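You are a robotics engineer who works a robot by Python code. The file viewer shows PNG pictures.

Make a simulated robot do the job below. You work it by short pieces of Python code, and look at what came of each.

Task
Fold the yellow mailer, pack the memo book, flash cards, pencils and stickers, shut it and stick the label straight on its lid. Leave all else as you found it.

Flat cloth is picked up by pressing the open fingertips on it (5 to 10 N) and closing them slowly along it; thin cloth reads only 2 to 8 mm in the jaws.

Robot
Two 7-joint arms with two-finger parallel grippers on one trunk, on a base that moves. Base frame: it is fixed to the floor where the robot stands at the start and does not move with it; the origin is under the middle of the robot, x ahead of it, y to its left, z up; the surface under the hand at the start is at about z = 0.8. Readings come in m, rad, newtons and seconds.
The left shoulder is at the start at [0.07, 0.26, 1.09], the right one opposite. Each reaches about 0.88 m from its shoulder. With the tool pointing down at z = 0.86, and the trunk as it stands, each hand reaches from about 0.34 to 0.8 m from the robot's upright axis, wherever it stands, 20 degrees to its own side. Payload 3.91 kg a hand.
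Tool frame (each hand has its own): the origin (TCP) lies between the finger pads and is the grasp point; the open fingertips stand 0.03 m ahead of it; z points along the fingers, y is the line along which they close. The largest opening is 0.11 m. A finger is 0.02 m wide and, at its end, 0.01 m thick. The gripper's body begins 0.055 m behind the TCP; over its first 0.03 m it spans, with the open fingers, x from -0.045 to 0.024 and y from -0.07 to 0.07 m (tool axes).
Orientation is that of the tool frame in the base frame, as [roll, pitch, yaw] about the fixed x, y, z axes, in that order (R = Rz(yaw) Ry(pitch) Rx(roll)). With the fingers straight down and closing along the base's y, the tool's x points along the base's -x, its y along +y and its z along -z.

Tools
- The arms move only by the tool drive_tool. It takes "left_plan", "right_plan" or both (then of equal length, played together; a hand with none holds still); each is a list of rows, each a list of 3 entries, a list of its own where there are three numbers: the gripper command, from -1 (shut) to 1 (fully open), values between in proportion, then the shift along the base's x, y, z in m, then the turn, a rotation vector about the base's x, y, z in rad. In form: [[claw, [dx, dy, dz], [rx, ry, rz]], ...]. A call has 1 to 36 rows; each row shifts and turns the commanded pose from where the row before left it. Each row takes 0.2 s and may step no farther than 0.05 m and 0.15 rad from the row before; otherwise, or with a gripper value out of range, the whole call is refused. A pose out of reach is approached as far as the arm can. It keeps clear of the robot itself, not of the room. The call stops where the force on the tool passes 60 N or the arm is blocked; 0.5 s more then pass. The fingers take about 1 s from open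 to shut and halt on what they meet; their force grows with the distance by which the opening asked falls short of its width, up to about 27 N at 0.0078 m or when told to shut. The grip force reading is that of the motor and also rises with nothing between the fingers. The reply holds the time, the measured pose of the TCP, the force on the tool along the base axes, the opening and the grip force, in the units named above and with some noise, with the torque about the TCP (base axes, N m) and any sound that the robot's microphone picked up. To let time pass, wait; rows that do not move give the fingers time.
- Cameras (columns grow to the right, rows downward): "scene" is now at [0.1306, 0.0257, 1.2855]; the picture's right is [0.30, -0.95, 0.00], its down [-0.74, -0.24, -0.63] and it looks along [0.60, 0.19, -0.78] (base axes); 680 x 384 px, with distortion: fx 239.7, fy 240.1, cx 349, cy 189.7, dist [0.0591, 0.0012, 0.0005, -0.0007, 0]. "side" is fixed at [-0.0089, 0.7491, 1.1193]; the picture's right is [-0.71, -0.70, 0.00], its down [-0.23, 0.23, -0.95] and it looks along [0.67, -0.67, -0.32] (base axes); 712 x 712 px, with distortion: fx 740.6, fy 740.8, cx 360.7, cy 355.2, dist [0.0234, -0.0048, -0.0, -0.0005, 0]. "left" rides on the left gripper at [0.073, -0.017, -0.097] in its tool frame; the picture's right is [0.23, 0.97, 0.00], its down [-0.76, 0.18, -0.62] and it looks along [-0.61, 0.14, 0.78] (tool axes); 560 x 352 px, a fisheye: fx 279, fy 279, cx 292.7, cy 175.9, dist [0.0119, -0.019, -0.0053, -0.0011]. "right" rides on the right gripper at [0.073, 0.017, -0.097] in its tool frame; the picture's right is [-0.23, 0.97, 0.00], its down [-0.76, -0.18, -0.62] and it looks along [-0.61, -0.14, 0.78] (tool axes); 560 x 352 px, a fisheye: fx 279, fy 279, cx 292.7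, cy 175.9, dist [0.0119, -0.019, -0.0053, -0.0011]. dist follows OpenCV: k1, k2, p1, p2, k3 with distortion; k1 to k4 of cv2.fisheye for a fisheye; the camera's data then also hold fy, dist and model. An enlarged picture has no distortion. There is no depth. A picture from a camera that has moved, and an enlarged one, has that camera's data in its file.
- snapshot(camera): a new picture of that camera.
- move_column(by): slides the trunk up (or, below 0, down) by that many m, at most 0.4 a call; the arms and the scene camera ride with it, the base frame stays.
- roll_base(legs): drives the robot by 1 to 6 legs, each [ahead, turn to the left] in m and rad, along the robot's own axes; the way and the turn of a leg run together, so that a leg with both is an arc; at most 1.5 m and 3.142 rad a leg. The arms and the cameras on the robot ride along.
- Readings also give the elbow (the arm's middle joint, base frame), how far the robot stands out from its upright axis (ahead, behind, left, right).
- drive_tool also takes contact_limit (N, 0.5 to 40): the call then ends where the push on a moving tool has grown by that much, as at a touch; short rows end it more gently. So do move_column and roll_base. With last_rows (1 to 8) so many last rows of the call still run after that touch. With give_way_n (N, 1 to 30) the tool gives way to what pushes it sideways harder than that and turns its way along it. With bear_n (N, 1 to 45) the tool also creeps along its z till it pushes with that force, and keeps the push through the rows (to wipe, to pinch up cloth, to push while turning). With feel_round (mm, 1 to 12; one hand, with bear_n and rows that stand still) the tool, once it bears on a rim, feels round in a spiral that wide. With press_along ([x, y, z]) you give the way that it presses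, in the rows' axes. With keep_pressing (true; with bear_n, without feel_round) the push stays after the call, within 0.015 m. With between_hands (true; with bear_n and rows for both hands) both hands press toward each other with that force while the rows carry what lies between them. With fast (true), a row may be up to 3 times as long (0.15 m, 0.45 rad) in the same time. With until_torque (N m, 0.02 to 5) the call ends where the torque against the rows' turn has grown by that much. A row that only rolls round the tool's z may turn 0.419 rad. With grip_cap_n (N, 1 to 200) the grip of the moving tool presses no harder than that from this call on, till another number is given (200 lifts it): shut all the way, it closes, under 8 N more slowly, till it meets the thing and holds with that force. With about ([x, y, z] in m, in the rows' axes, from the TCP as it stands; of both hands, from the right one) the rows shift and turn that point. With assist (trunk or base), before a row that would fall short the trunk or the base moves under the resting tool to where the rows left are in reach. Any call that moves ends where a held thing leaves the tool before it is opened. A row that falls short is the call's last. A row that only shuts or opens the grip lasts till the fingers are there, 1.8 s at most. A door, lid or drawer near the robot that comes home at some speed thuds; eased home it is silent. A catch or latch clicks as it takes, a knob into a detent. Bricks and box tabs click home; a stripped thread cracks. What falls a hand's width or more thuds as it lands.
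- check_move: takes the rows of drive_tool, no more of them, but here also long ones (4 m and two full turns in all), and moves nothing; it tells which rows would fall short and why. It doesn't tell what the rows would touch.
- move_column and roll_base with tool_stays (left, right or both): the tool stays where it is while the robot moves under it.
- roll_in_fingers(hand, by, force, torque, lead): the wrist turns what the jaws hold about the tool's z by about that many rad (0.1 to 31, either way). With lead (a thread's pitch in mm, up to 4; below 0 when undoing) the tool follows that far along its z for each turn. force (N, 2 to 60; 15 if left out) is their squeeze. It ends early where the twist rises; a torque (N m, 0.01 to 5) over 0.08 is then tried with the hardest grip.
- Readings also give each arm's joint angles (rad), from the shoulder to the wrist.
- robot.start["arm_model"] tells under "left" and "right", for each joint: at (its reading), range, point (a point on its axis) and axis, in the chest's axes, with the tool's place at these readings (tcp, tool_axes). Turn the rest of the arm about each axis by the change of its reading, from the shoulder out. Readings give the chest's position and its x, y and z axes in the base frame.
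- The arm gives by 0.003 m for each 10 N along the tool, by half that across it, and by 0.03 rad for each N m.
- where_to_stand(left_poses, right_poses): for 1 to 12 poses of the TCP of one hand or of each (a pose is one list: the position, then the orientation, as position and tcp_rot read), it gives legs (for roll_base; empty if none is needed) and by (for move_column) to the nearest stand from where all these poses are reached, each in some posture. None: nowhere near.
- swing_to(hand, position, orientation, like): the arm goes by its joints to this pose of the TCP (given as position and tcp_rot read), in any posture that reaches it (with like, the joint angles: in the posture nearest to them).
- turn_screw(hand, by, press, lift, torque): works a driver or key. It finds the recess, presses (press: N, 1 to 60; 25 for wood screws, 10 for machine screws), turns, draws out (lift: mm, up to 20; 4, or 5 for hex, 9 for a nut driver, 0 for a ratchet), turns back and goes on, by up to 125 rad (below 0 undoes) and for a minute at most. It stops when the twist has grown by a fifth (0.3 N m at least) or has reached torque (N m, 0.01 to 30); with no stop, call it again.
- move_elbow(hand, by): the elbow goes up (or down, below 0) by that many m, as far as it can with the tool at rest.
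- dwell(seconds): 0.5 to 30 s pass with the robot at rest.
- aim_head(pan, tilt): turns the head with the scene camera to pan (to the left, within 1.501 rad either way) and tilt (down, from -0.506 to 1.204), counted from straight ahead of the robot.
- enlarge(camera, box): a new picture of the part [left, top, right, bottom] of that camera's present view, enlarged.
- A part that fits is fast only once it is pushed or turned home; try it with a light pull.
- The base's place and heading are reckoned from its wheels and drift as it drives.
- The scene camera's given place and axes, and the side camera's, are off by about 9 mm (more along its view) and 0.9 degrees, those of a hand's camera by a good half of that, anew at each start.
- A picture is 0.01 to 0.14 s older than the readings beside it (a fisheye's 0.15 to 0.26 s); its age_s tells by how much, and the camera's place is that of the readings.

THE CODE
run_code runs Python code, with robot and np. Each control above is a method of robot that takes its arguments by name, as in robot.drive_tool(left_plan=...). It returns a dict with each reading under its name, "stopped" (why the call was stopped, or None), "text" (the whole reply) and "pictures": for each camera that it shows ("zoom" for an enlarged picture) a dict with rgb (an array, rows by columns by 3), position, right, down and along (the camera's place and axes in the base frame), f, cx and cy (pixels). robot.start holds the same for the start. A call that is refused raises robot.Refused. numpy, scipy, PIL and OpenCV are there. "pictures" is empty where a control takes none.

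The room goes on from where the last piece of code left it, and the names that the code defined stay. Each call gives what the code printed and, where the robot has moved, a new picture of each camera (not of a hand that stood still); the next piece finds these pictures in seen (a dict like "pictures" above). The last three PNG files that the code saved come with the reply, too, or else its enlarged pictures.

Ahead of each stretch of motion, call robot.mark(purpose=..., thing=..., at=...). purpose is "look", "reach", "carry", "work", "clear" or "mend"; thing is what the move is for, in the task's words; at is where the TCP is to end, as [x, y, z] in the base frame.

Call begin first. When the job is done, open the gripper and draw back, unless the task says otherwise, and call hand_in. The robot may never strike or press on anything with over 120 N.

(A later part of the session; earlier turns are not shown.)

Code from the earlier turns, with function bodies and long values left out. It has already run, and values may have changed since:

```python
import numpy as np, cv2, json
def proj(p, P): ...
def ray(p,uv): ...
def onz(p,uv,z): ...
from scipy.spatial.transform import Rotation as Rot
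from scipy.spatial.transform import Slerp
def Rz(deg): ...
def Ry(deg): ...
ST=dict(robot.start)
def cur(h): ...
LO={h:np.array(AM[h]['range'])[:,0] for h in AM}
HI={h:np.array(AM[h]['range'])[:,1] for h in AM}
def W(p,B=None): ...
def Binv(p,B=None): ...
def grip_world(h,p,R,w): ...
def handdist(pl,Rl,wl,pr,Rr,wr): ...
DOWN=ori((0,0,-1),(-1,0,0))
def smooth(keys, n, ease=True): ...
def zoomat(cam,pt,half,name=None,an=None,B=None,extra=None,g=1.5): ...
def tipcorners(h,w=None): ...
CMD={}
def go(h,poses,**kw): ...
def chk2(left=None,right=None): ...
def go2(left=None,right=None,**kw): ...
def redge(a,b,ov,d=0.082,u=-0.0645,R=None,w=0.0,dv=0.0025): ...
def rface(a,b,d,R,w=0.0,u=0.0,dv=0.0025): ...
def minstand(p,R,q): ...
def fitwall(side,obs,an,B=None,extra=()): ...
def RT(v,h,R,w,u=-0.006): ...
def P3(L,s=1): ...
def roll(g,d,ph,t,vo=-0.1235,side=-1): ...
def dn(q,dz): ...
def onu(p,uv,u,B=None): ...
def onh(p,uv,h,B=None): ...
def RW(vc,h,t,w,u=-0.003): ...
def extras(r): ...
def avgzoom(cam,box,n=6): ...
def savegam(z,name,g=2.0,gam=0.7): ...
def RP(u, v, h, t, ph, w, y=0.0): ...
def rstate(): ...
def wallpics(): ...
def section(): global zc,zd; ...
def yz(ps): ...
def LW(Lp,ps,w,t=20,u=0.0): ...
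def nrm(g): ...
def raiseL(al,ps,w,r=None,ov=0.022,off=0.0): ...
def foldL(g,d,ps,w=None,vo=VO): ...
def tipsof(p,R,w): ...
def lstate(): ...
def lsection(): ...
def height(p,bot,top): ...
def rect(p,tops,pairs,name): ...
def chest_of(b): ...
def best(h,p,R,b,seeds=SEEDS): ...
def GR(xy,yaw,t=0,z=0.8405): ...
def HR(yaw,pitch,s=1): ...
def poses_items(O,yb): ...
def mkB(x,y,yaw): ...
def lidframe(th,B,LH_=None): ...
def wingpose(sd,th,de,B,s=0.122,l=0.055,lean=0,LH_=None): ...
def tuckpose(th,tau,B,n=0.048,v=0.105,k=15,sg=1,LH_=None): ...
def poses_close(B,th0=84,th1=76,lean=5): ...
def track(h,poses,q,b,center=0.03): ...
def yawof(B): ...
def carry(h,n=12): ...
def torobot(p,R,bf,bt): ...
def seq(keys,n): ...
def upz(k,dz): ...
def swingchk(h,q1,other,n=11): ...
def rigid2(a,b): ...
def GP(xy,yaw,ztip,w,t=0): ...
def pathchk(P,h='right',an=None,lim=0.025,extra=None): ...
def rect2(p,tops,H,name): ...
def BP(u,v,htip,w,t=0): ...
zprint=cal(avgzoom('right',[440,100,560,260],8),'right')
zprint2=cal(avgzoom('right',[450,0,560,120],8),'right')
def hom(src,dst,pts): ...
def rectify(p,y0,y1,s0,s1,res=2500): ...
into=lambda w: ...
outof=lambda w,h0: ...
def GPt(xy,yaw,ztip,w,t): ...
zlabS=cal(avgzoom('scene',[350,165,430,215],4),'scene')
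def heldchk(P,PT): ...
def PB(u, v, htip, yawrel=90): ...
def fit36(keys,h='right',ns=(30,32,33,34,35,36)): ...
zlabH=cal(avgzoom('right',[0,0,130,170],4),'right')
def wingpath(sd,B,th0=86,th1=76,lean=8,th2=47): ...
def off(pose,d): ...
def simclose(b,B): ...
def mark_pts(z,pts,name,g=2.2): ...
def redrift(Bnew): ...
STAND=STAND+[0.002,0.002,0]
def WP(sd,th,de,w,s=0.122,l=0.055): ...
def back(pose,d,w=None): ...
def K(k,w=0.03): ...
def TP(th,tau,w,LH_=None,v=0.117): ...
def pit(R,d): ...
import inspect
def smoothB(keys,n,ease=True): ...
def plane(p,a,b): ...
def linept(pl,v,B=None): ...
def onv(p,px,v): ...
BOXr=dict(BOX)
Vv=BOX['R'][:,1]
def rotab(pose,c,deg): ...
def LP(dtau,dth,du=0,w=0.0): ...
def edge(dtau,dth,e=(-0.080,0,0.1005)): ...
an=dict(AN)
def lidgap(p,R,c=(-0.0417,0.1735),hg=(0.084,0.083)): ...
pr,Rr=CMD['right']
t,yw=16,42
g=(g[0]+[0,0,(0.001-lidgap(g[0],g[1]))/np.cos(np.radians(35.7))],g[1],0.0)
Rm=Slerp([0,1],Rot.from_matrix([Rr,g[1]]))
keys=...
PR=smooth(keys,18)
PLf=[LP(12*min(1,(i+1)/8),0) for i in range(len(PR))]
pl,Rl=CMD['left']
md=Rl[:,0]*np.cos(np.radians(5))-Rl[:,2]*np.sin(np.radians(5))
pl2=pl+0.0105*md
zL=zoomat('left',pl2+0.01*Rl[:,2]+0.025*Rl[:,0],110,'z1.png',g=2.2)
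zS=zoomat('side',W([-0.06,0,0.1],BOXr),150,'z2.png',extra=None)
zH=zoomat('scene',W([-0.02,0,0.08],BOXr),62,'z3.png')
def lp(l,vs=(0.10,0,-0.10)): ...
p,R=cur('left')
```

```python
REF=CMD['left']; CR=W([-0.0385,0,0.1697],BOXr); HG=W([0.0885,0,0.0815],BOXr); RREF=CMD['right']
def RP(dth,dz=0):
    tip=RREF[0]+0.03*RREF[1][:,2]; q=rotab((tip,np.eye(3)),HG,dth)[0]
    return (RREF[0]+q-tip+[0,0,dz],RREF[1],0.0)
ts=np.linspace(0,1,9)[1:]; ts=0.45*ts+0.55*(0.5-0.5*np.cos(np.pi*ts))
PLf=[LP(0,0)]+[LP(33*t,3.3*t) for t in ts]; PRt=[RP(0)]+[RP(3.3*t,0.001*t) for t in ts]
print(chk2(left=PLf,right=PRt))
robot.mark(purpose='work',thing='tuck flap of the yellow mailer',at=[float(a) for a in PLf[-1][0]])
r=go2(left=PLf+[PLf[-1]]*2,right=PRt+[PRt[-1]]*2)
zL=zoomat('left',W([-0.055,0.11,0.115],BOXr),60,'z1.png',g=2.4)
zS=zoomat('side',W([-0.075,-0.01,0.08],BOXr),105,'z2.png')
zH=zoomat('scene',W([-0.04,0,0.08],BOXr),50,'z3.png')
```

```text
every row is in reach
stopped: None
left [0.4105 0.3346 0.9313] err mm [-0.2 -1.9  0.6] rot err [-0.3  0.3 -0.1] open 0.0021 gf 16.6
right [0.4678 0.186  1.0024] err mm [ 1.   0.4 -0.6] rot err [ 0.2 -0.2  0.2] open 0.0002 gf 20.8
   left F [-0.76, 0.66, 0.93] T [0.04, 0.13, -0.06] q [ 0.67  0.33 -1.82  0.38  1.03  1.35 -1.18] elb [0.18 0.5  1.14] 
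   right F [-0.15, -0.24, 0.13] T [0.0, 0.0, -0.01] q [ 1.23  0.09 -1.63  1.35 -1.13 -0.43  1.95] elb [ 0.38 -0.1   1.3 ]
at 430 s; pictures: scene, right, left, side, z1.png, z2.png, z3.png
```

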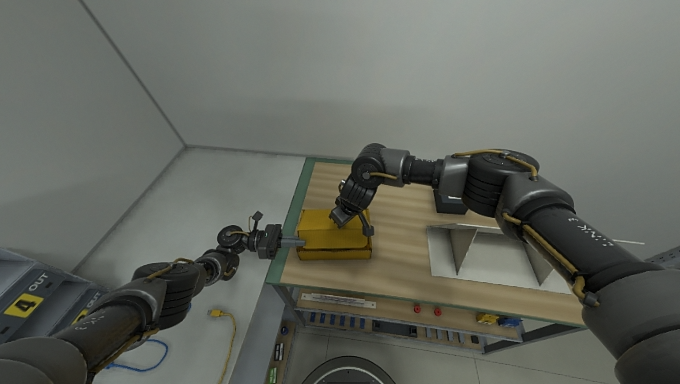

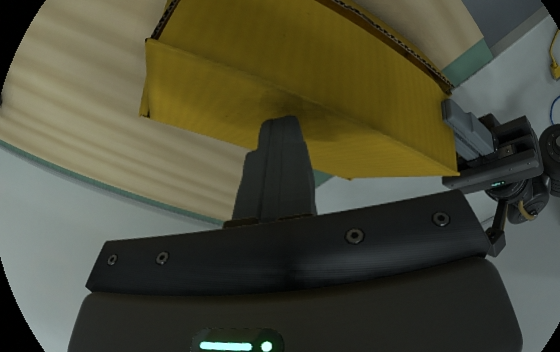

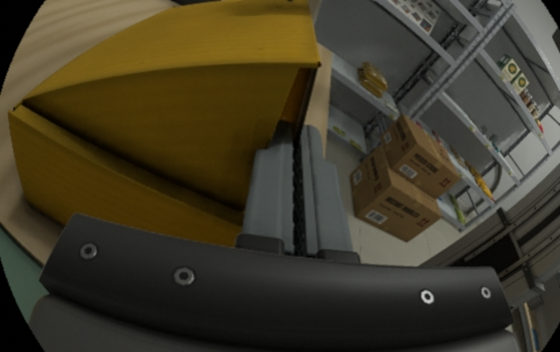

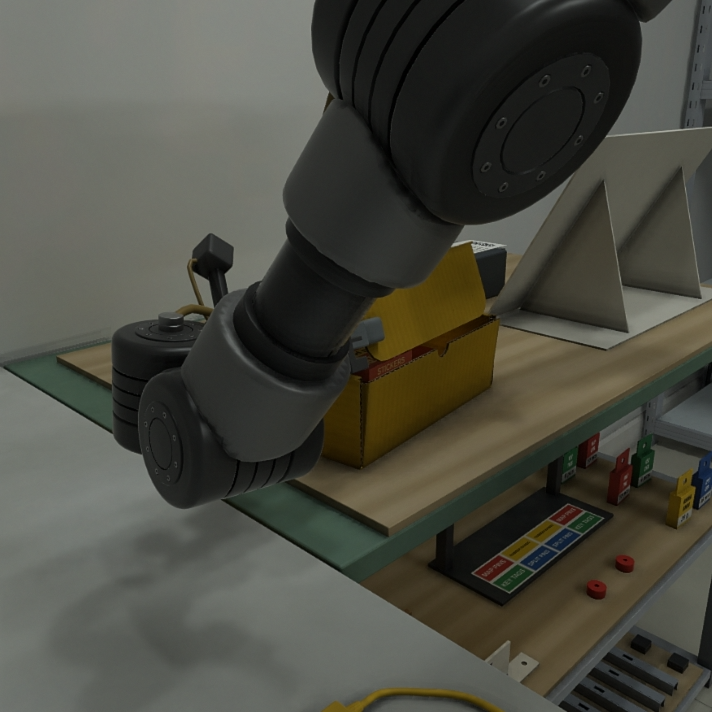

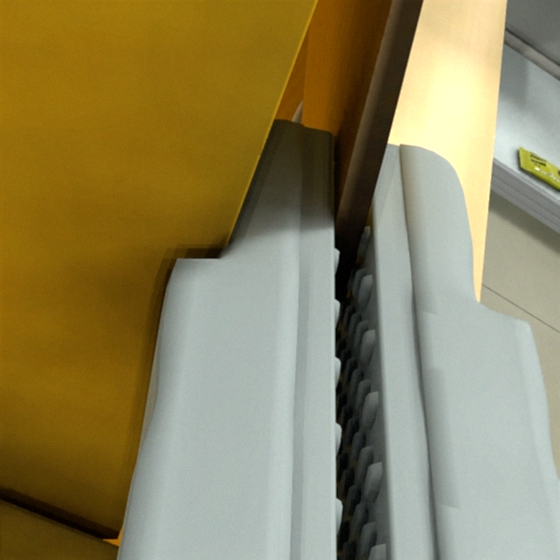

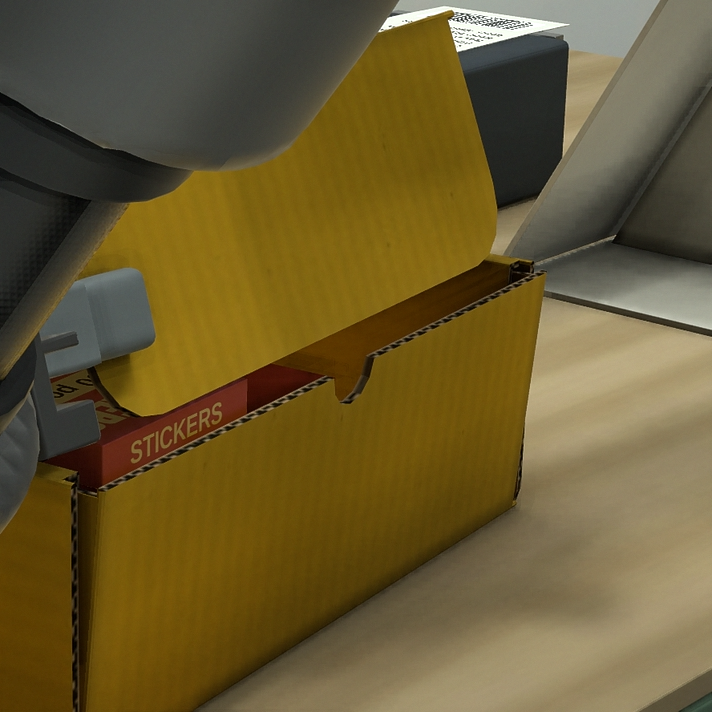

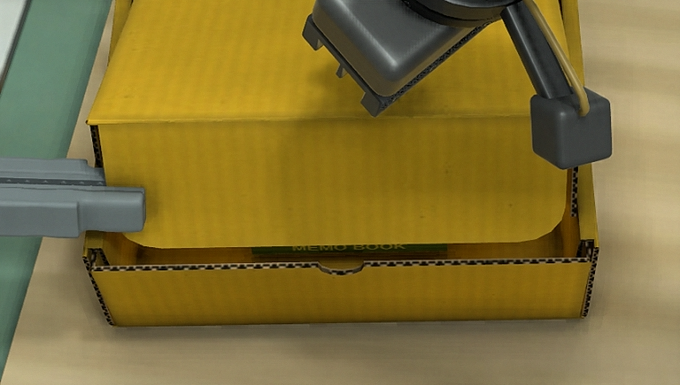

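```python
print('tuck',lp([(zH,(150,247),(525,241)),(zS,(165,413),(475,265))]))
print('wall',lp([(zH,(100,271),(590,262)),(zS,(100,492),(545,274))]))
print('crease',lp([(zH,(90,123),(520,116)),(zS,(385,30),(450,12))]))
print('foot',lp([(zH,(115,326),(583,317)),(zS,(200,710),(515,505))]))
print('memo front',(Binv(onz(zH,(350,255),0.8112+0.002),BOXr)*1000).round(1))
for dth in(3.3,6,9,10,11):
    q=LP(33,dth); X=np.vstack([v for k,v in grip_world('left',q[0],q[1],0.003).items() if k[0]=='f']); Xb=Binv(X,BOXr)
    m=(Xb[:,1]>0.108)&(Xb[:,1]<0.128)
    print(dth,'edge',edge(33-33,dth-3.3,(-0.069,0,0.092)),'finger low over side wall',Xb[m,2].min().round(4), 'lowest gripper z',min(v[:,2].min() for v in grip_world('left',q[0],q[1],0.003).values()).round(3))
```

```text
tuck [[-66.7, 100.0, 87.0], [-70.0, 0.0, 88.2], [-73.3, -100.0, 89.4]]
wall [[-74.9, 100.0, 79.1], [-77.4, 0.0, 79.1], [-79.8, -100.0, 79.0]]
crease [[-44.4, 100.0, 165.8], [-45.9, 0.0, 164.1], [-47.4, -100.0, 162.4]]
foot [[-63.7, 100.0, -9.9], [-67.0, 0.0, -7.9], [-70.4, -100.0, -5.9]]
memo front [-34.   -2.1   2. ]
3.3 edge [-63.5   0.7  92. ] finger low over side wall 0.104 lowest gripper z 0.87
6 edge [-63.8   0.7  84.8] finger low over side wall 0.0977 lowest gripper z 0.866
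9 edge [-63.8   0.7  76.9] finger low over side wall 0.0907 lowest gripper z 0.861
10 edge [-63.7   0.7  74.2] finger low over side wall 0.0883 lowest gripper z 0.86
11 edge [-63.5   0.7  71.5] finger low over side wall 0.086 lowest gripper z 0.858
at 430 s; pictures: none, as the robot has not moved
```

```python
seq_=[(33,4.3),(33,6),(32.5,8),(31,9.6),(29,10.3),(27.8,10.6)]
PLf=[LP(a,b) for a,b in seq_]; PRt=[RP(b,0.001-0.003*(i+1)/len(seq_)) for i,(a,b) in enumerate(seq_)]
print(chk2(left=PLf,right=PRt))
robot.mark(purpose='work',thing='tuck flap of the yellow mailer',at=[float(a) for a in PLf[-1][0]])
r=go2(left=PLf+[PLf[-1]]*2,right=PRt+[PRt[-1]]*2)
zL=zoomat('left',W([-0.06,0.11,0.10],BOXr),70,'z1.png',g=2.4)
zS=zoomat('side',W([-0.075,-0.01,0.08],BOXr),105,'z2.png')
zH=zoomat('scene',W([-0.04,0,0.08],BOXr),50,'z3.png')
```

```text
every row is in reach
stopped: None
left [0.4032 0.3351 0.9155] err mm [ 0.1 -0.3  2.7] rot err [-0.2 -0.5 -0.3] open 0.0022 gf 16.5
right [0.4567 0.1825 0.9852] err mm [-0.8 -1.7 -0.4] rot err [ 0.1 -0.3  0.2] open 0.0002 gf 21.3
   left F [2.86, 0.69, 5.49] T [-0.04, -0.13, -0.02] q [ 0.64  0.3  -1.75  0.34  0.91  1.4  -1.36] elb [0.17 0.49 1.13] 
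   right F [0.13, 0.5, 0.14] T [0.01, -0.03, 0.0] q [ 1.21  0.1  -1.66  1.37 -1.09 -0.45  1.96] elb [ 0.38 -0.1   1.29]
at 432 s; pictures: scene, right, left, side, z1.png, z2.png, z3.png
```

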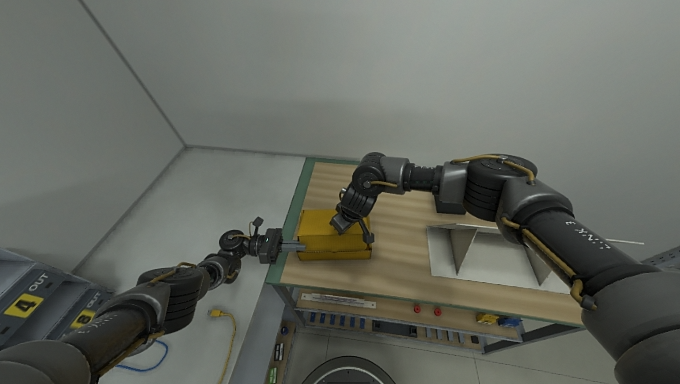

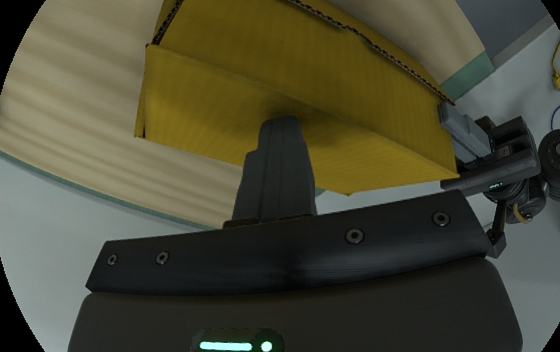

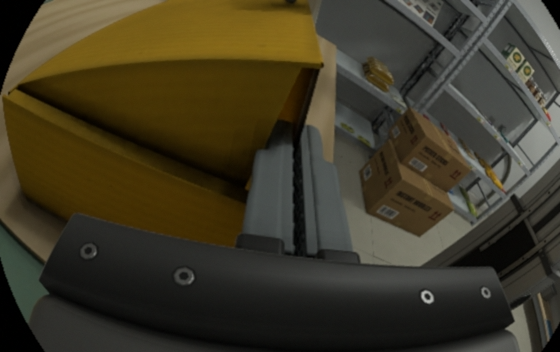

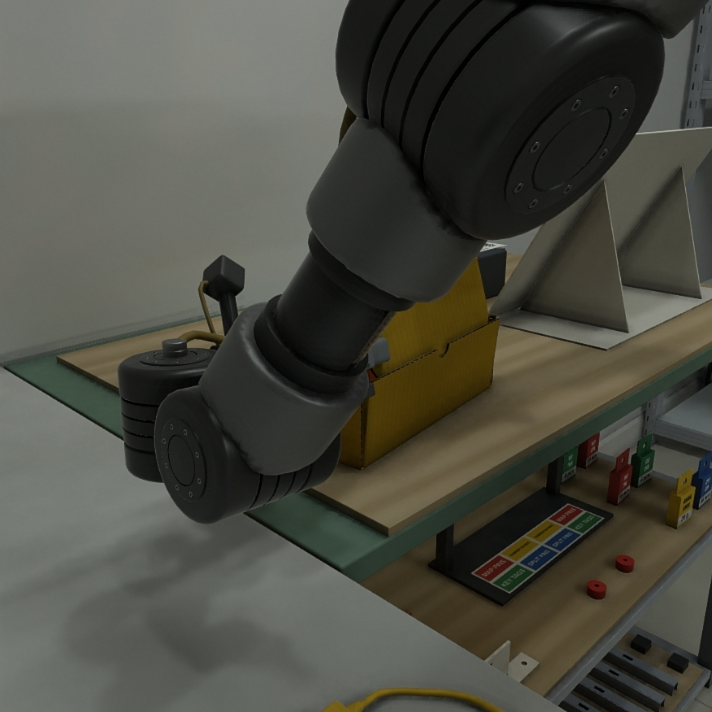

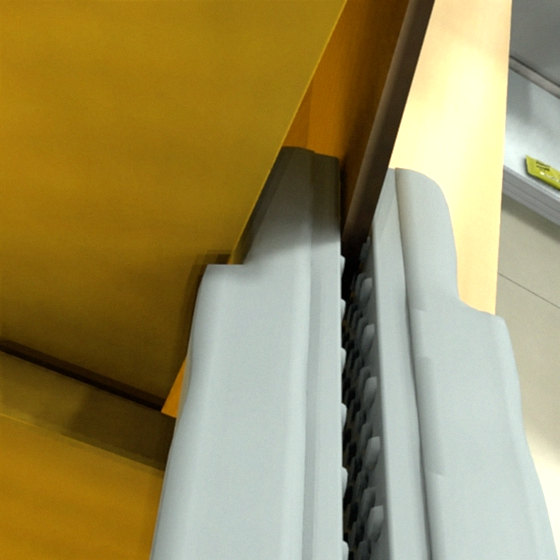

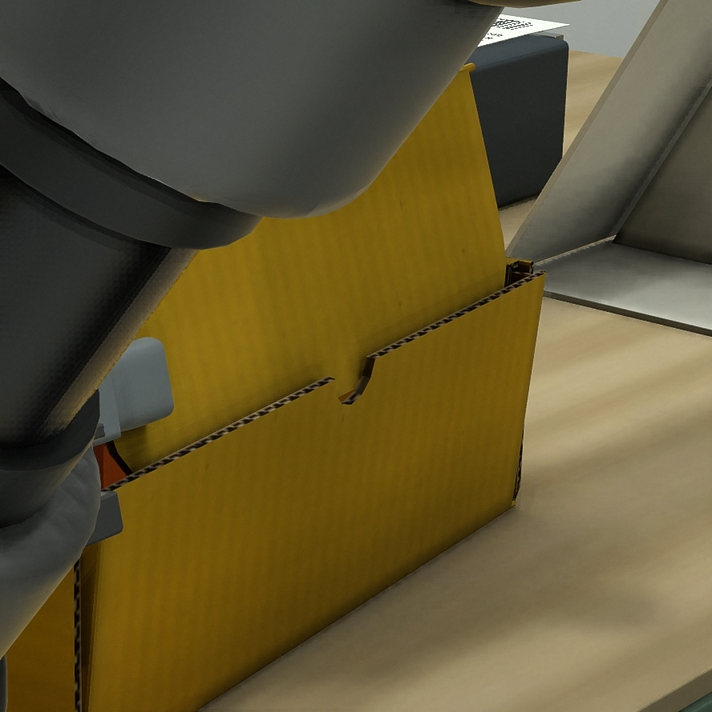

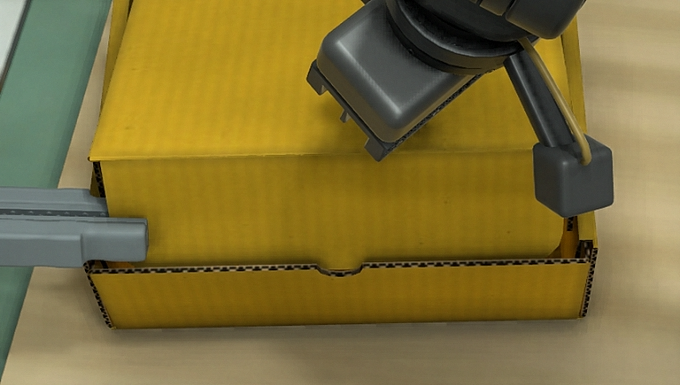

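```python
print({k:v for k,v in ST.items() if 'stand' in k or 'out' in k or 'chest' in k})
pl,Rl=CMD['left']; md=Rl[:,0]*np.cos(np.radians(5))-Rl[:,2]*np.sin(np.radians(5))
a0=(pl+[0,0,0.003],Rl,0.0); a1=(a0[0],Rl,0.009); a2=(a0[0]+0.003*md+0.003*Vv,Rl,0.009); a3=(a2[0]+0.036*Vv+0.003*md,Rl,0.009)
for yw,t in((0,30),(30,20),(60,10),(-30,40),(-60,45)):
    Rt=Rz(yw)@Ry(-t)@DOWN; pt=np.array([0.36,0.38,1.10])
    Rm=Slerp([0,1],Rot.from_matrix([Rl,Rt]))
    keys=[a3,(a3[0]+0.03*Vv+[-0.005,0,0.04],Rm(0.15).as_matrix(),0.005),(pt,Rt,0.0)]
    P=[a0,a1,a2,(a2[0]+0.015*Vv,Rl,0.009),a3]+smooth(keys,16)
    print(yw,t,np.degrees(Rot.from_matrix(Rt@Rl.T).magnitude()).round(0),chk2(left=P)[:120]); pathchk(P,'left',an,lim=0.001)
```

```text
{'stands out': [0.576, 0.284, 0.417, 0.333], 'chest position': [-0.0715, 0.1133, 1.4283], 'chest axes': [[0.9935, 0.1139, -0.0001], [-0.1139, 0.9935, 0.0], [0.0001, 0.0, 1.0]], "right joints allow a turn about the tool's z of": [1.396, -5.411], "left joints allow a turn about the tool's z of": [1.571, -5.934], 'right hand out of reach, approached as far as the arm can': "row 6 (row 6: the arm would meet the robot's body; short by 0.014 m and 0.122 rad)"}
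0 30 151.0 left hand would fall short: row 15, 16, 17, 18, 19, 20, 21 (row 15: joint 3, 7 at its end (1 is at the shoulder); short 
arm-stand,hand-stand,joint margin,err [0.598 0.435 0.    1.137] q [ 1.27  0.19 -2.57  0.03  1.47  1.87 -2.25] elb [0.31 0.47 1.29] {'f-:dL': (1, 1)}
30 20 129.0 every row is in reach
arm-stand,hand-stand,joint margin,err [0.568 0.43  0.    0.95 ] q [ 1.25  0.08 -2.57  0.03  1.47  2.01 -1.34] elb [0.32 0.43 1.29] {'f-:dL': (1, 1)}
60 10 107.0 every row is in reach
arm-stand,hand-stand,joint margin,err [0.558 0.403 0.    0.8  ] q [ 1.22  0.08 -2.57  0.03  1.47  2.01 -0.79] elb [0.31 0.43 1.27] {'f-:dL': (1, 1)}
-30 40 171.0 left hand would fall short: row 13, 14, 15, 16, 17, 18, 19, 20, 21 (row 13: joint 3, 7 at its end (1 is at the shoulder)
arm-stand,hand-stand,joint margin,err [0.598 0.435 0.    0.973] q [ 1.11  0.33 -2.57  0.03  1.47  1.31 -3.  ] elb [0.27 0.52 1.24] {'f-:dL': (1, 1)}
-60 45 174.0 every row is in reach
arm-stand,hand-stand,joint margin,err [0.598 0.435 0.329 0.   ] q [ 1.32  1.07 -1.81  2.11 -0.45 -0.13  1.22] elb [0.13 0.72 1.37] {'f-:dL': (1, 1)}
at 432 s; pictures: scene, side
```

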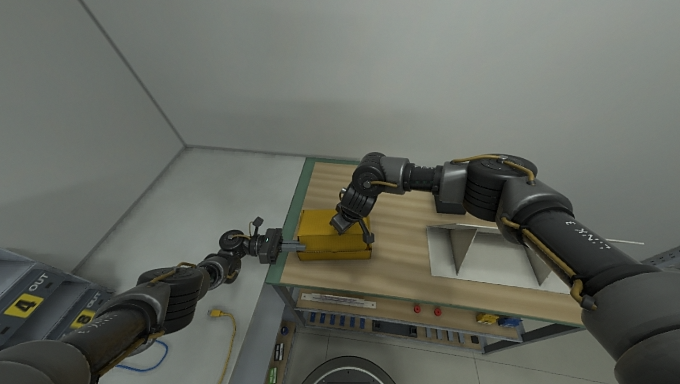

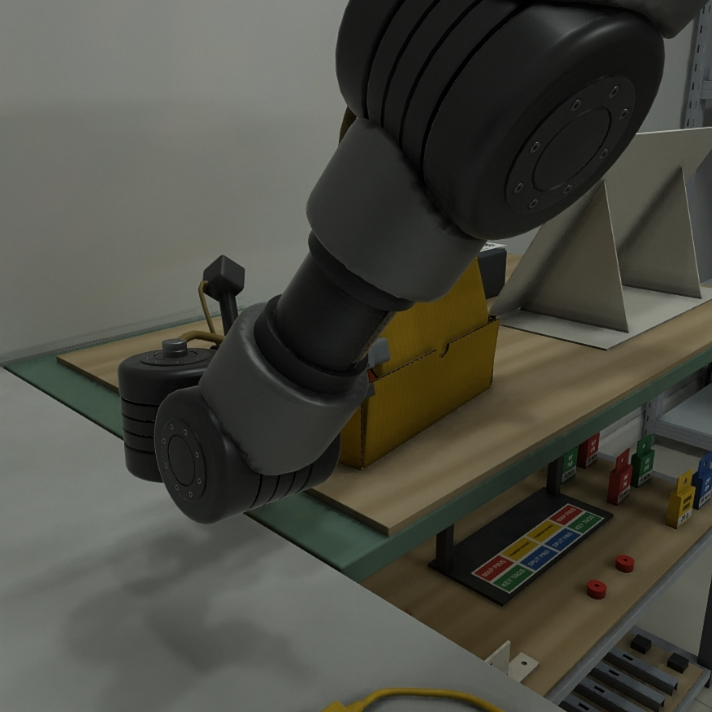

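```python
a4=(a3[0]+0.012*Vv+[0,0,0.012],Rl,0.009)
PLf=[a0,a1,a2,(a2[0]+0.008*Vv+0.001*md,Rl,0.009),(a2[0]+0.022*Vv+0.002*md,Rl,0.009),a3,a4]
pr,Rr=CMD['right']
PRt=[(pr-[0,0,0.002],Rr,0.0)]*len(PLf)
print(chk2(left=PLf,right=PRt))
robot.mark(purpose='clear',thing='tuck flap of the yellow mailer',at=[float(a) for a in a4[0]])
r=go2(left=PLf,right=PRt)
zL=zoomat('left',W([-0.03,0.11,0.10],BOXr),120,'z1.png',g=2.0)
zR=zoomat('right',W([-0.06,0,0.11],BOXr),170,'z2.png')
zH=zoomat('scene',W([-0.02,0,0.08],BOXr),62,'z3.png')
```

```text
every row is in reach
stopped: None
left [0.3972 0.3861 0.935 ] err mm [-0.   0.   1.5] rot err [-0.1 -0.1  0. ] open 0.0085 gf 0.1
right [0.4572 0.1825 0.9832] err mm [-0.3 -1.7 -0.4] rot err [ 0.1 -0.2  0.1] open 0.0002 gf 20.9
   left F [-0.3, -0.3, 0.1] T [0.01, -0.02, 0.01] q [ 0.66  0.41 -1.73  0.42  0.98  1.44 -1.28] elb [0.17 0.53 1.14] 
   right F [0.1, -1.4, 1.5] T [-0.04, 0.03, -0.03] q [ 1.21  0.1  -1.66  1.36 -1.09 -0.45  1.95] elb [ 0.38 -0.1   1.29]
at 435 s; pictures: scene, left, side, z1.png, z2.png, z3.png
```

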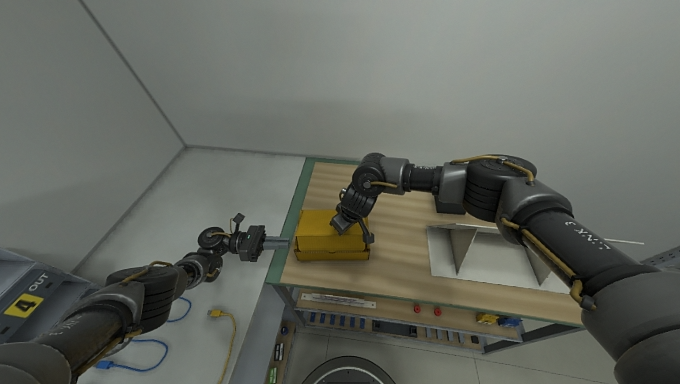

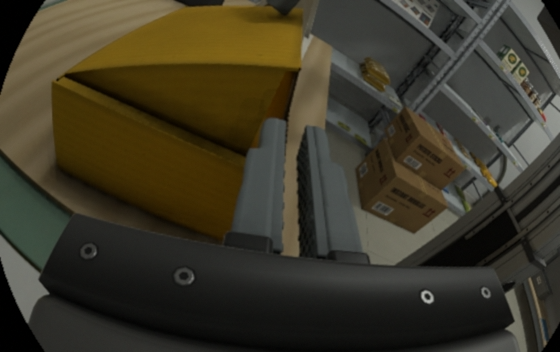

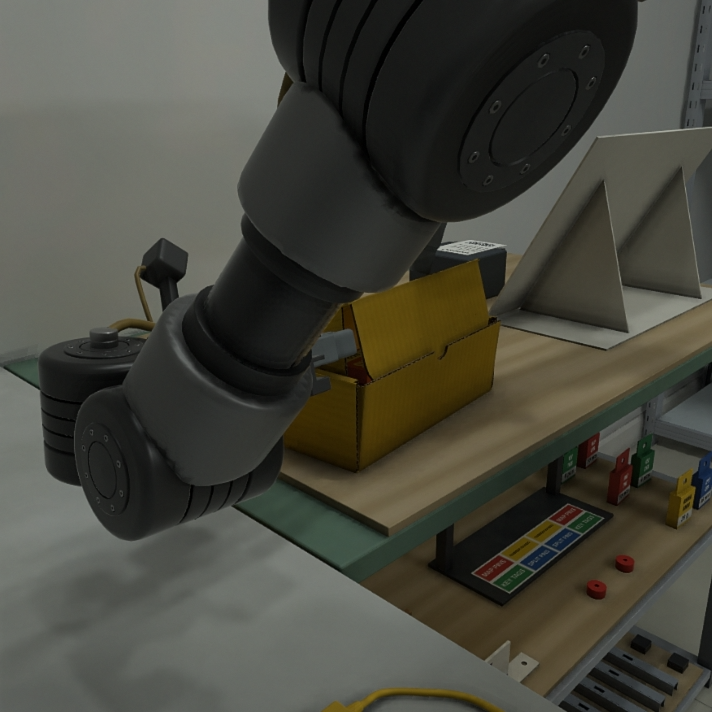

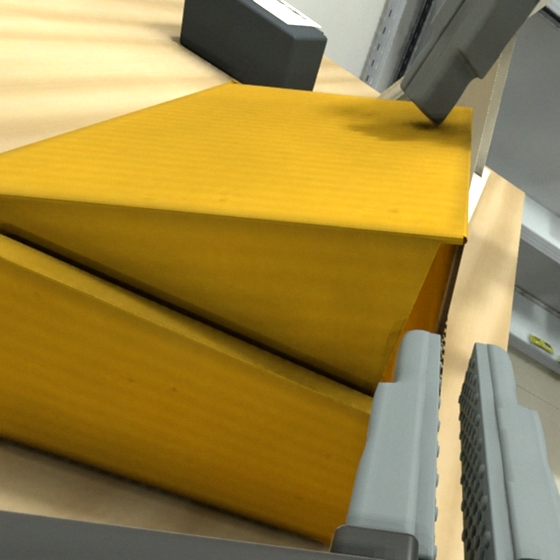

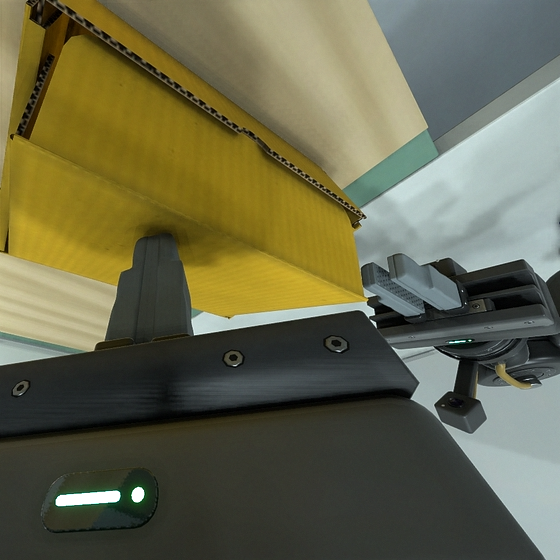

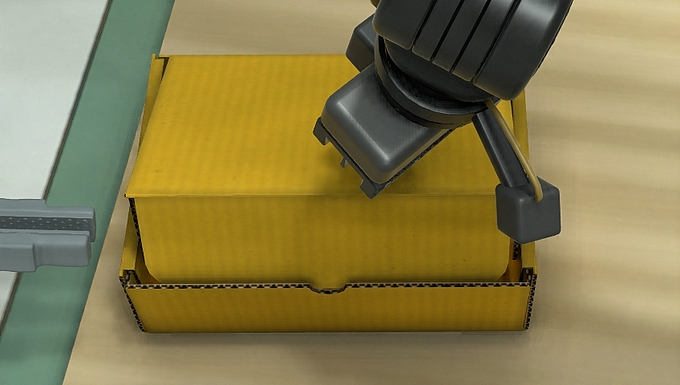

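```python
pts={nm:onz(zH,px,0.8112+0.082) for nm,px in(('backL',(153,55)),('frontL',(121,270)),('frontR',(537,268)))}
for k,v in pts.items(): print(k,(Binv(v,BOXr)*1000).round(1))
fd=pts['frontL']-pts['frontR']; yawb=np.degrees(np.arctan2(-fd[0],fd[1])); ld=pts['backL']-pts['frontL']; print(yawb,np.degrees(np.arctan2(ld[1],ld[0])))
cen=(pts['backL']+pts['frontR'])/2; BOX=mkB(cen[0]-0.002,cen[1]+0.002,(yawb+np.degrees(np.arctan2(ld[1],ld[0])))/2); print(BOX)
pr,Rr=CMD['right']
X=np.array([[0.01,y,0.03] for y in(.01,-.01)])@Rr.T+pr; Xb=Binv(X); print(Xb.round(4))
c=Xb[np.argmin(Xb[:,0])]; hg=np.array([0.079,0.083]); rr=np.hypot(c[0]-hg[0],c[2]-hg[1]); th=np.degrees(np.arctan2(c[2]-hg[1],hg[0]-c[0])); print(rr,th)
P=[]
for a in np.linspace(th,-3.0,12)[1:]:
    q=np.array([hg[0]-rr*np.cos(np.radians(a)),c[1],hg[1]+rr*np.sin(np.radians(a))]); P.append((pr+W(q)-W(c),Rr,0.0))
print(chk2(right=P)); pathchk(P,'right',an,lim=0.0001)
robot.mark(purpose='work',thing='lid of the yellow mailer',at=[float(a) for a in P[-1][0]])
r=go('right',P,contact_limit=9)
print(r['text'][:600]); print((Binv(tipcorners('right'))*1000).round(1))
zL=zoomat('left',W([-0.0,0.11,0.08]),130,'z1.png',g=2.0)
zS=zoomat('side',W([-0.04,0,0.06]),150,'z2.png')
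zH=zoomat('scene',W([-0.0,0,0.08]),62,'z3.png')
```

```text
backL [ 91.3 124.2  82. ]
frontL [-64.9 130.8  82. ]
frontR [ -74.8 -117.9   82. ]
6.335411429802692 6.18341338384952
{'O': array([0.4929, 0.2295, 0.8112]), 'R': array([[ 0.994, -0.109,  0.   ],
       [ 0.109,  0.994,  0.   ],
       [ 0.   ,  0.   ,  1.   ]])}
[[-0.048  -0.0349  0.1408]
 [-0.0341 -0.0494  0.1408]]
0.13950527745658356 24.48973971732605
every row is in reach
arm-stand,hand-stand,joint margin,err [0.182 0.215 0.381 0.   ] q [ 1.07  0.08 -1.66  1.23 -0.97 -0.5   1.78] elb [ 0.36 -0.1   1.24] {'f+:lid': (0, 0), 'f-:lid': (0, 1), 'f+:tk': (0, 3), 'f-:tk': (0, 3), 'body:tk': (0, 10)}
stopped: stopped in row 11 (right hand): the force on the tool changed by as much as was asked; the commanded pose now lies on the row's line, as far along as the tool got
right [0.4461 0.1824 0.9235] err mm [ 0.8 -0.5  5. ] rot err [ 0.1 -0.2  0.1] open 0.0002 gf 21.0
   left F [0.4, -1.2, 0.1] T [0.03, -0.02, -0.02] q [ 0.66  0.41 -1.73  0.41  0.97  1.44 -1.28] elb [0.17 0.53 1.14] 
   right F [1.0, 0.4, 0.5] T [0.0, -0.01, -0.02] q [ 1.1   0.08 -1.71  1.26 -0.96 -0.48  1.83] elb [ 0.36 -0.1   1.25] 
clock: 438.0
left_position: [0.3982, 0.3839, 0.9346]
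left_tcp_rot: [1.847, -1.269, -0.139]
left_ft_force: [0.4, -1.2, 0.1]
left_ft_torque: [0.03, -0.02, -0.02]
left_opening: 0.0085
left_gripper_force: 0.1
left_joint angles: [0.656, 0.41, -1.726, 0.414, 0.972, 1.445, -1.279]
left_elbow: [0.1693, 0.5264, 1.1415]
right_position: [0.4461, 0.1824, 0.9235]
right_tcp_rot: [-3.14, 0.283, -2.267]
right_ft_force: [1.0, 0.4, 0.5]
right_ft_torque: [0.0, -0.01, -0.02]
right_opening: 0.0002
right_gripper_force: 21.0
right_joint angles: [1.103, 0.08, -1.71, 1.258, -0.956, -0.482, 1.834]
right_elbow: [0.3632,
[[-52.6 -42.6  80.7]
 [-59.5 -35.4  80.7]
 [-38.7 -29.3  86.3]
 [-45.6 -22.1  86.3]
 [-52.4 -42.7  80.7]
 [-45.5 -49.9  80.7]
 [-38.6 -29.4  86.3]
 [-31.7 -36.6  86.3]]
at 438 s; pictures: scene, right, side, z1.png, z2.png, z3.png
```

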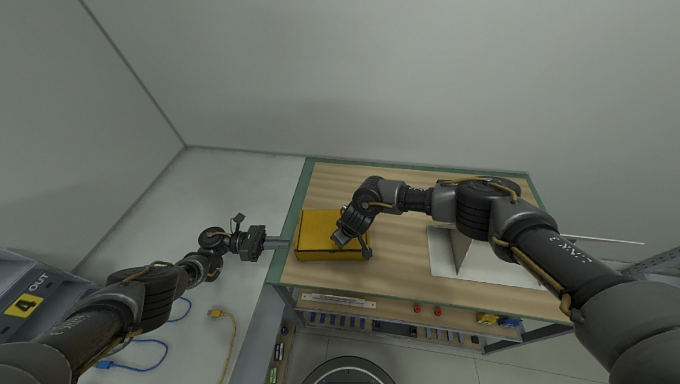

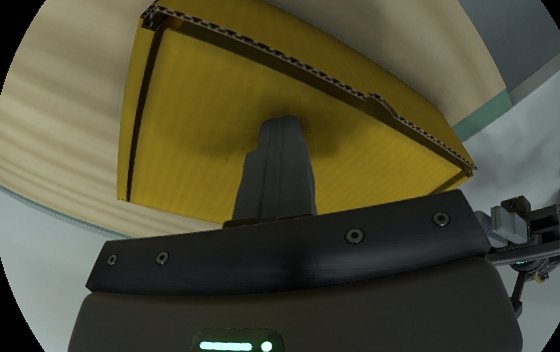

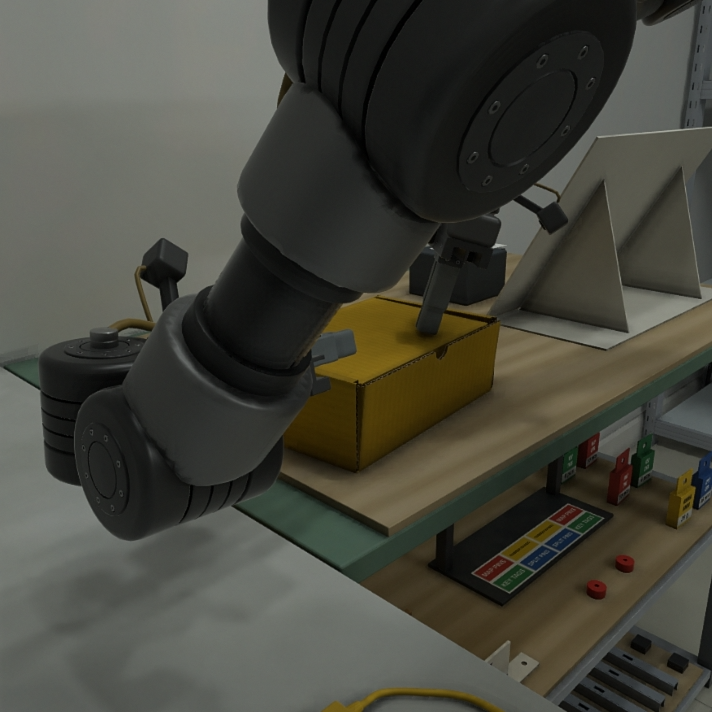

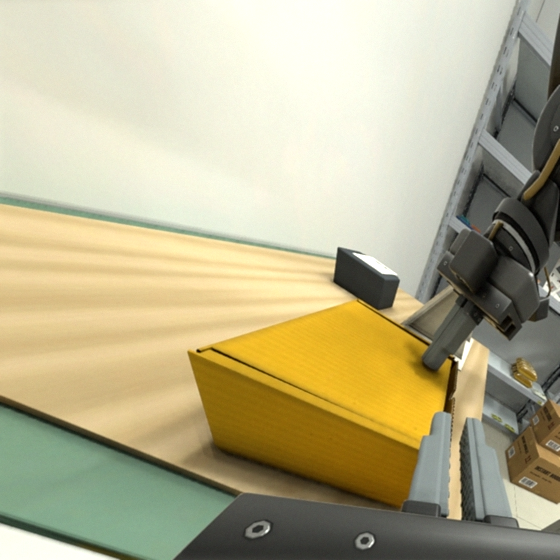

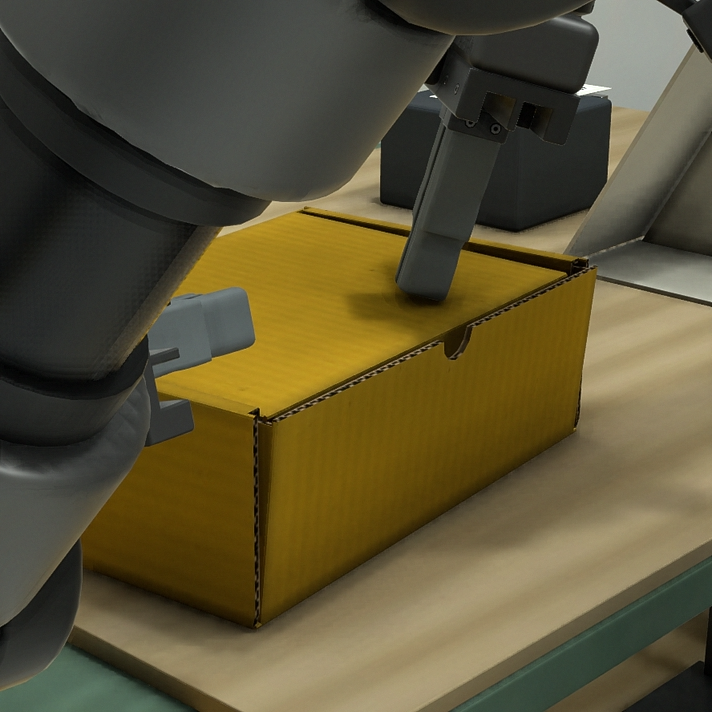

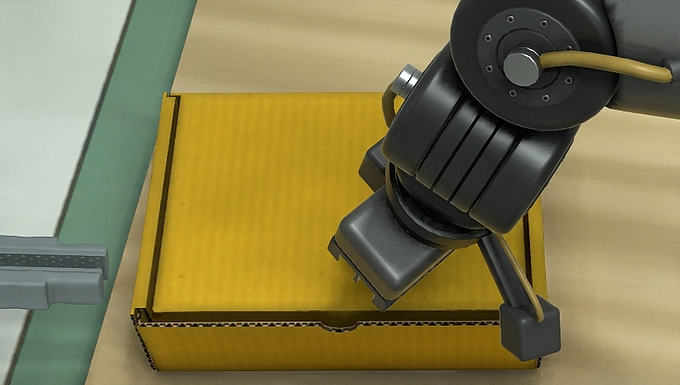

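```python
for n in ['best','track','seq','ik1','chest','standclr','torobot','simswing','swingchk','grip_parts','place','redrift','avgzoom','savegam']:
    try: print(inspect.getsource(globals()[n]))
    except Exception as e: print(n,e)
print(STAND.min(0),STAND.max(0),len(STAND)); print(LO,HI)
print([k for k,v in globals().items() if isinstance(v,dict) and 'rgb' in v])
```

```text
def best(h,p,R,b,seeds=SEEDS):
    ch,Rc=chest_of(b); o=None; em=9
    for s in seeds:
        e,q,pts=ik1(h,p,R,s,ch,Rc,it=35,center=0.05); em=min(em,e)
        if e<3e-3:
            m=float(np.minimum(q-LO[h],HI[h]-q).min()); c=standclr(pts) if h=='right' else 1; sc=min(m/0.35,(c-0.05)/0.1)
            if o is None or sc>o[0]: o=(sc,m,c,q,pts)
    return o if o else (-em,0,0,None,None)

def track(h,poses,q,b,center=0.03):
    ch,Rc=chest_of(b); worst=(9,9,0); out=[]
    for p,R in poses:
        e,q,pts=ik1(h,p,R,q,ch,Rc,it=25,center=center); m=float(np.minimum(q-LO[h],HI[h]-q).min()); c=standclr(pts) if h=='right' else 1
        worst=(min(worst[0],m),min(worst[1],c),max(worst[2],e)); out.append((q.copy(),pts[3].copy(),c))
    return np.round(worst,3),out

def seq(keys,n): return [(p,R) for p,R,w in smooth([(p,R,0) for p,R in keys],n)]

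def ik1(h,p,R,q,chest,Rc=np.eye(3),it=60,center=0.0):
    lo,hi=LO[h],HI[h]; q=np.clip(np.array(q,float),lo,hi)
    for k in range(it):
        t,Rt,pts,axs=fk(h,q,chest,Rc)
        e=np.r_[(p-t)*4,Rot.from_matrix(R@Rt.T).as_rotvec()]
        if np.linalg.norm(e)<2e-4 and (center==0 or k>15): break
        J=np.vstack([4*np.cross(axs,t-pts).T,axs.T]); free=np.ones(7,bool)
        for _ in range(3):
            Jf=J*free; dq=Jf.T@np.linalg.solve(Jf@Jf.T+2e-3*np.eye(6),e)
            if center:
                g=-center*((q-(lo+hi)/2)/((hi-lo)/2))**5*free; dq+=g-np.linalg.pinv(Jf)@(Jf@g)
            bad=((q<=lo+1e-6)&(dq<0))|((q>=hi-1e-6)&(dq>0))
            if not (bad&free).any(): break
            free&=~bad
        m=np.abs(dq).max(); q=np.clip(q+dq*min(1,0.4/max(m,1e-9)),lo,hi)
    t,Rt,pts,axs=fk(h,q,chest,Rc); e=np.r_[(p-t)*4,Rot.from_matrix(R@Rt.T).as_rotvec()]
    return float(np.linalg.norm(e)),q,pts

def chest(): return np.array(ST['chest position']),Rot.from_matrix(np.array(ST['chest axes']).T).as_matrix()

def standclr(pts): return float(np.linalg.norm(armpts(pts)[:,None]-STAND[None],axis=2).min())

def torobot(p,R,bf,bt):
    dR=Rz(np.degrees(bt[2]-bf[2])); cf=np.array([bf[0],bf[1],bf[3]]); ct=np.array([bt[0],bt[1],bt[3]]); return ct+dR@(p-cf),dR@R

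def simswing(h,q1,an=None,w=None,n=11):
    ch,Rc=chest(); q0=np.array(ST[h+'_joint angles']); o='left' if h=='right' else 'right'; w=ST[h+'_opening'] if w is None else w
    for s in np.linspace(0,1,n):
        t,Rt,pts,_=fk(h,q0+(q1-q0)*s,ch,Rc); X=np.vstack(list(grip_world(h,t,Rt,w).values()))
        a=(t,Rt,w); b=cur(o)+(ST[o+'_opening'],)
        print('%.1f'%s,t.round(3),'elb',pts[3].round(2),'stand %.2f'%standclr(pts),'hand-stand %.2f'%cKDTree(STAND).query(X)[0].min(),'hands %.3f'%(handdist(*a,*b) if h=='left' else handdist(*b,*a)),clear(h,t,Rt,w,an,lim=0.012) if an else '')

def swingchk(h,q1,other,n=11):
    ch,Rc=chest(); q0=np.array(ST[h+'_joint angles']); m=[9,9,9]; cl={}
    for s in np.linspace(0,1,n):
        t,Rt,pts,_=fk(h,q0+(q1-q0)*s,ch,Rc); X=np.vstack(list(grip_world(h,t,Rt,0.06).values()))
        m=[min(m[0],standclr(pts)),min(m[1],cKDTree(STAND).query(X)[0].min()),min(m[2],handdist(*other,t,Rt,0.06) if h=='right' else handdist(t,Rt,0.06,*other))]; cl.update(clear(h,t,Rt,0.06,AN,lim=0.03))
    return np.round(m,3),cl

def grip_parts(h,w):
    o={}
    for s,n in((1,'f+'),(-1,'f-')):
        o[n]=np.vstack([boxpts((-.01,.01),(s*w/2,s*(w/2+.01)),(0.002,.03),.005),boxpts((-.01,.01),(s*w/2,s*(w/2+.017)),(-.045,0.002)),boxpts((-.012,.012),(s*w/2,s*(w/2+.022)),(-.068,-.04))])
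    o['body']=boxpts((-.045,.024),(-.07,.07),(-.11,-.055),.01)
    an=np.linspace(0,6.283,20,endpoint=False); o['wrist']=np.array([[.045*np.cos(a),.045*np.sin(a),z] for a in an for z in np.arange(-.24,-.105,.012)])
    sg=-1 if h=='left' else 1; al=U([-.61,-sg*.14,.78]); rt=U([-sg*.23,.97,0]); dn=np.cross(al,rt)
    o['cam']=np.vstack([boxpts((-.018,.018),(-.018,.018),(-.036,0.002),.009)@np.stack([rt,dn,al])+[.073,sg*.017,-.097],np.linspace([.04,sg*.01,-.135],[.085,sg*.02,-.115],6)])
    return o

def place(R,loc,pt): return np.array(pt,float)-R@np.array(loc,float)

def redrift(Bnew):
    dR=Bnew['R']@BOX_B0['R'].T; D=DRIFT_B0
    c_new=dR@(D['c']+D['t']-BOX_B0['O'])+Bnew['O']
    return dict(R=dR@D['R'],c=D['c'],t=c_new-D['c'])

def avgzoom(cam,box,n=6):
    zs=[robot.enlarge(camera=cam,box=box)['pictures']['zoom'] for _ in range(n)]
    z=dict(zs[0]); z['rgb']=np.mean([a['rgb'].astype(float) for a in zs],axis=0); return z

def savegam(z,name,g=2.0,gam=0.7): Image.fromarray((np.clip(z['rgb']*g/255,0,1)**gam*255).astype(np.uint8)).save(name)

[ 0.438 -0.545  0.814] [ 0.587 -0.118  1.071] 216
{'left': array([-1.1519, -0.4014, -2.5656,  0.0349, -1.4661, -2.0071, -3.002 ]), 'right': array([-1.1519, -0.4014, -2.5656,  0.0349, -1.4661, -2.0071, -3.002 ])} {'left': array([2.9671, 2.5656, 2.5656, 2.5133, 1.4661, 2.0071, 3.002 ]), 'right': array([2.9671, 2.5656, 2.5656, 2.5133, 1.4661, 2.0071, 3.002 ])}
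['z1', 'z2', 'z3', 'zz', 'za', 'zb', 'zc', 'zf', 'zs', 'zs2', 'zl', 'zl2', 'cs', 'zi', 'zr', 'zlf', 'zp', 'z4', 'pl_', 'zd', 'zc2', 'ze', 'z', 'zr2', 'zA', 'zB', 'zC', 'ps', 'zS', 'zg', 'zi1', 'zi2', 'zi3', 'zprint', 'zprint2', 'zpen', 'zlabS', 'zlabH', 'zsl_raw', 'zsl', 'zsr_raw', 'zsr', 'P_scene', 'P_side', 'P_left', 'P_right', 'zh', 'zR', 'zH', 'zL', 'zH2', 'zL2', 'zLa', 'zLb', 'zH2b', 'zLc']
at 438 s; pictures: none, as the robot has not moved
```

```python
savegam(zprint2,'z1.png',1.2,0.9); savegam(zlabH,'z2.png',1.0,1.0); savegam(zlabS,'z3.png',1.3,0.9)
print(zprint2['position'],zprint['position'],zlabH['position'])
```

```text
[ 0.6969 -0.4204  1.0182] [ 0.6969 -0.4204  1.0182] [ 0.6215 -0.1083  0.9919]
at 438 s; pictures: z1.png, z2.png, z3.png
```

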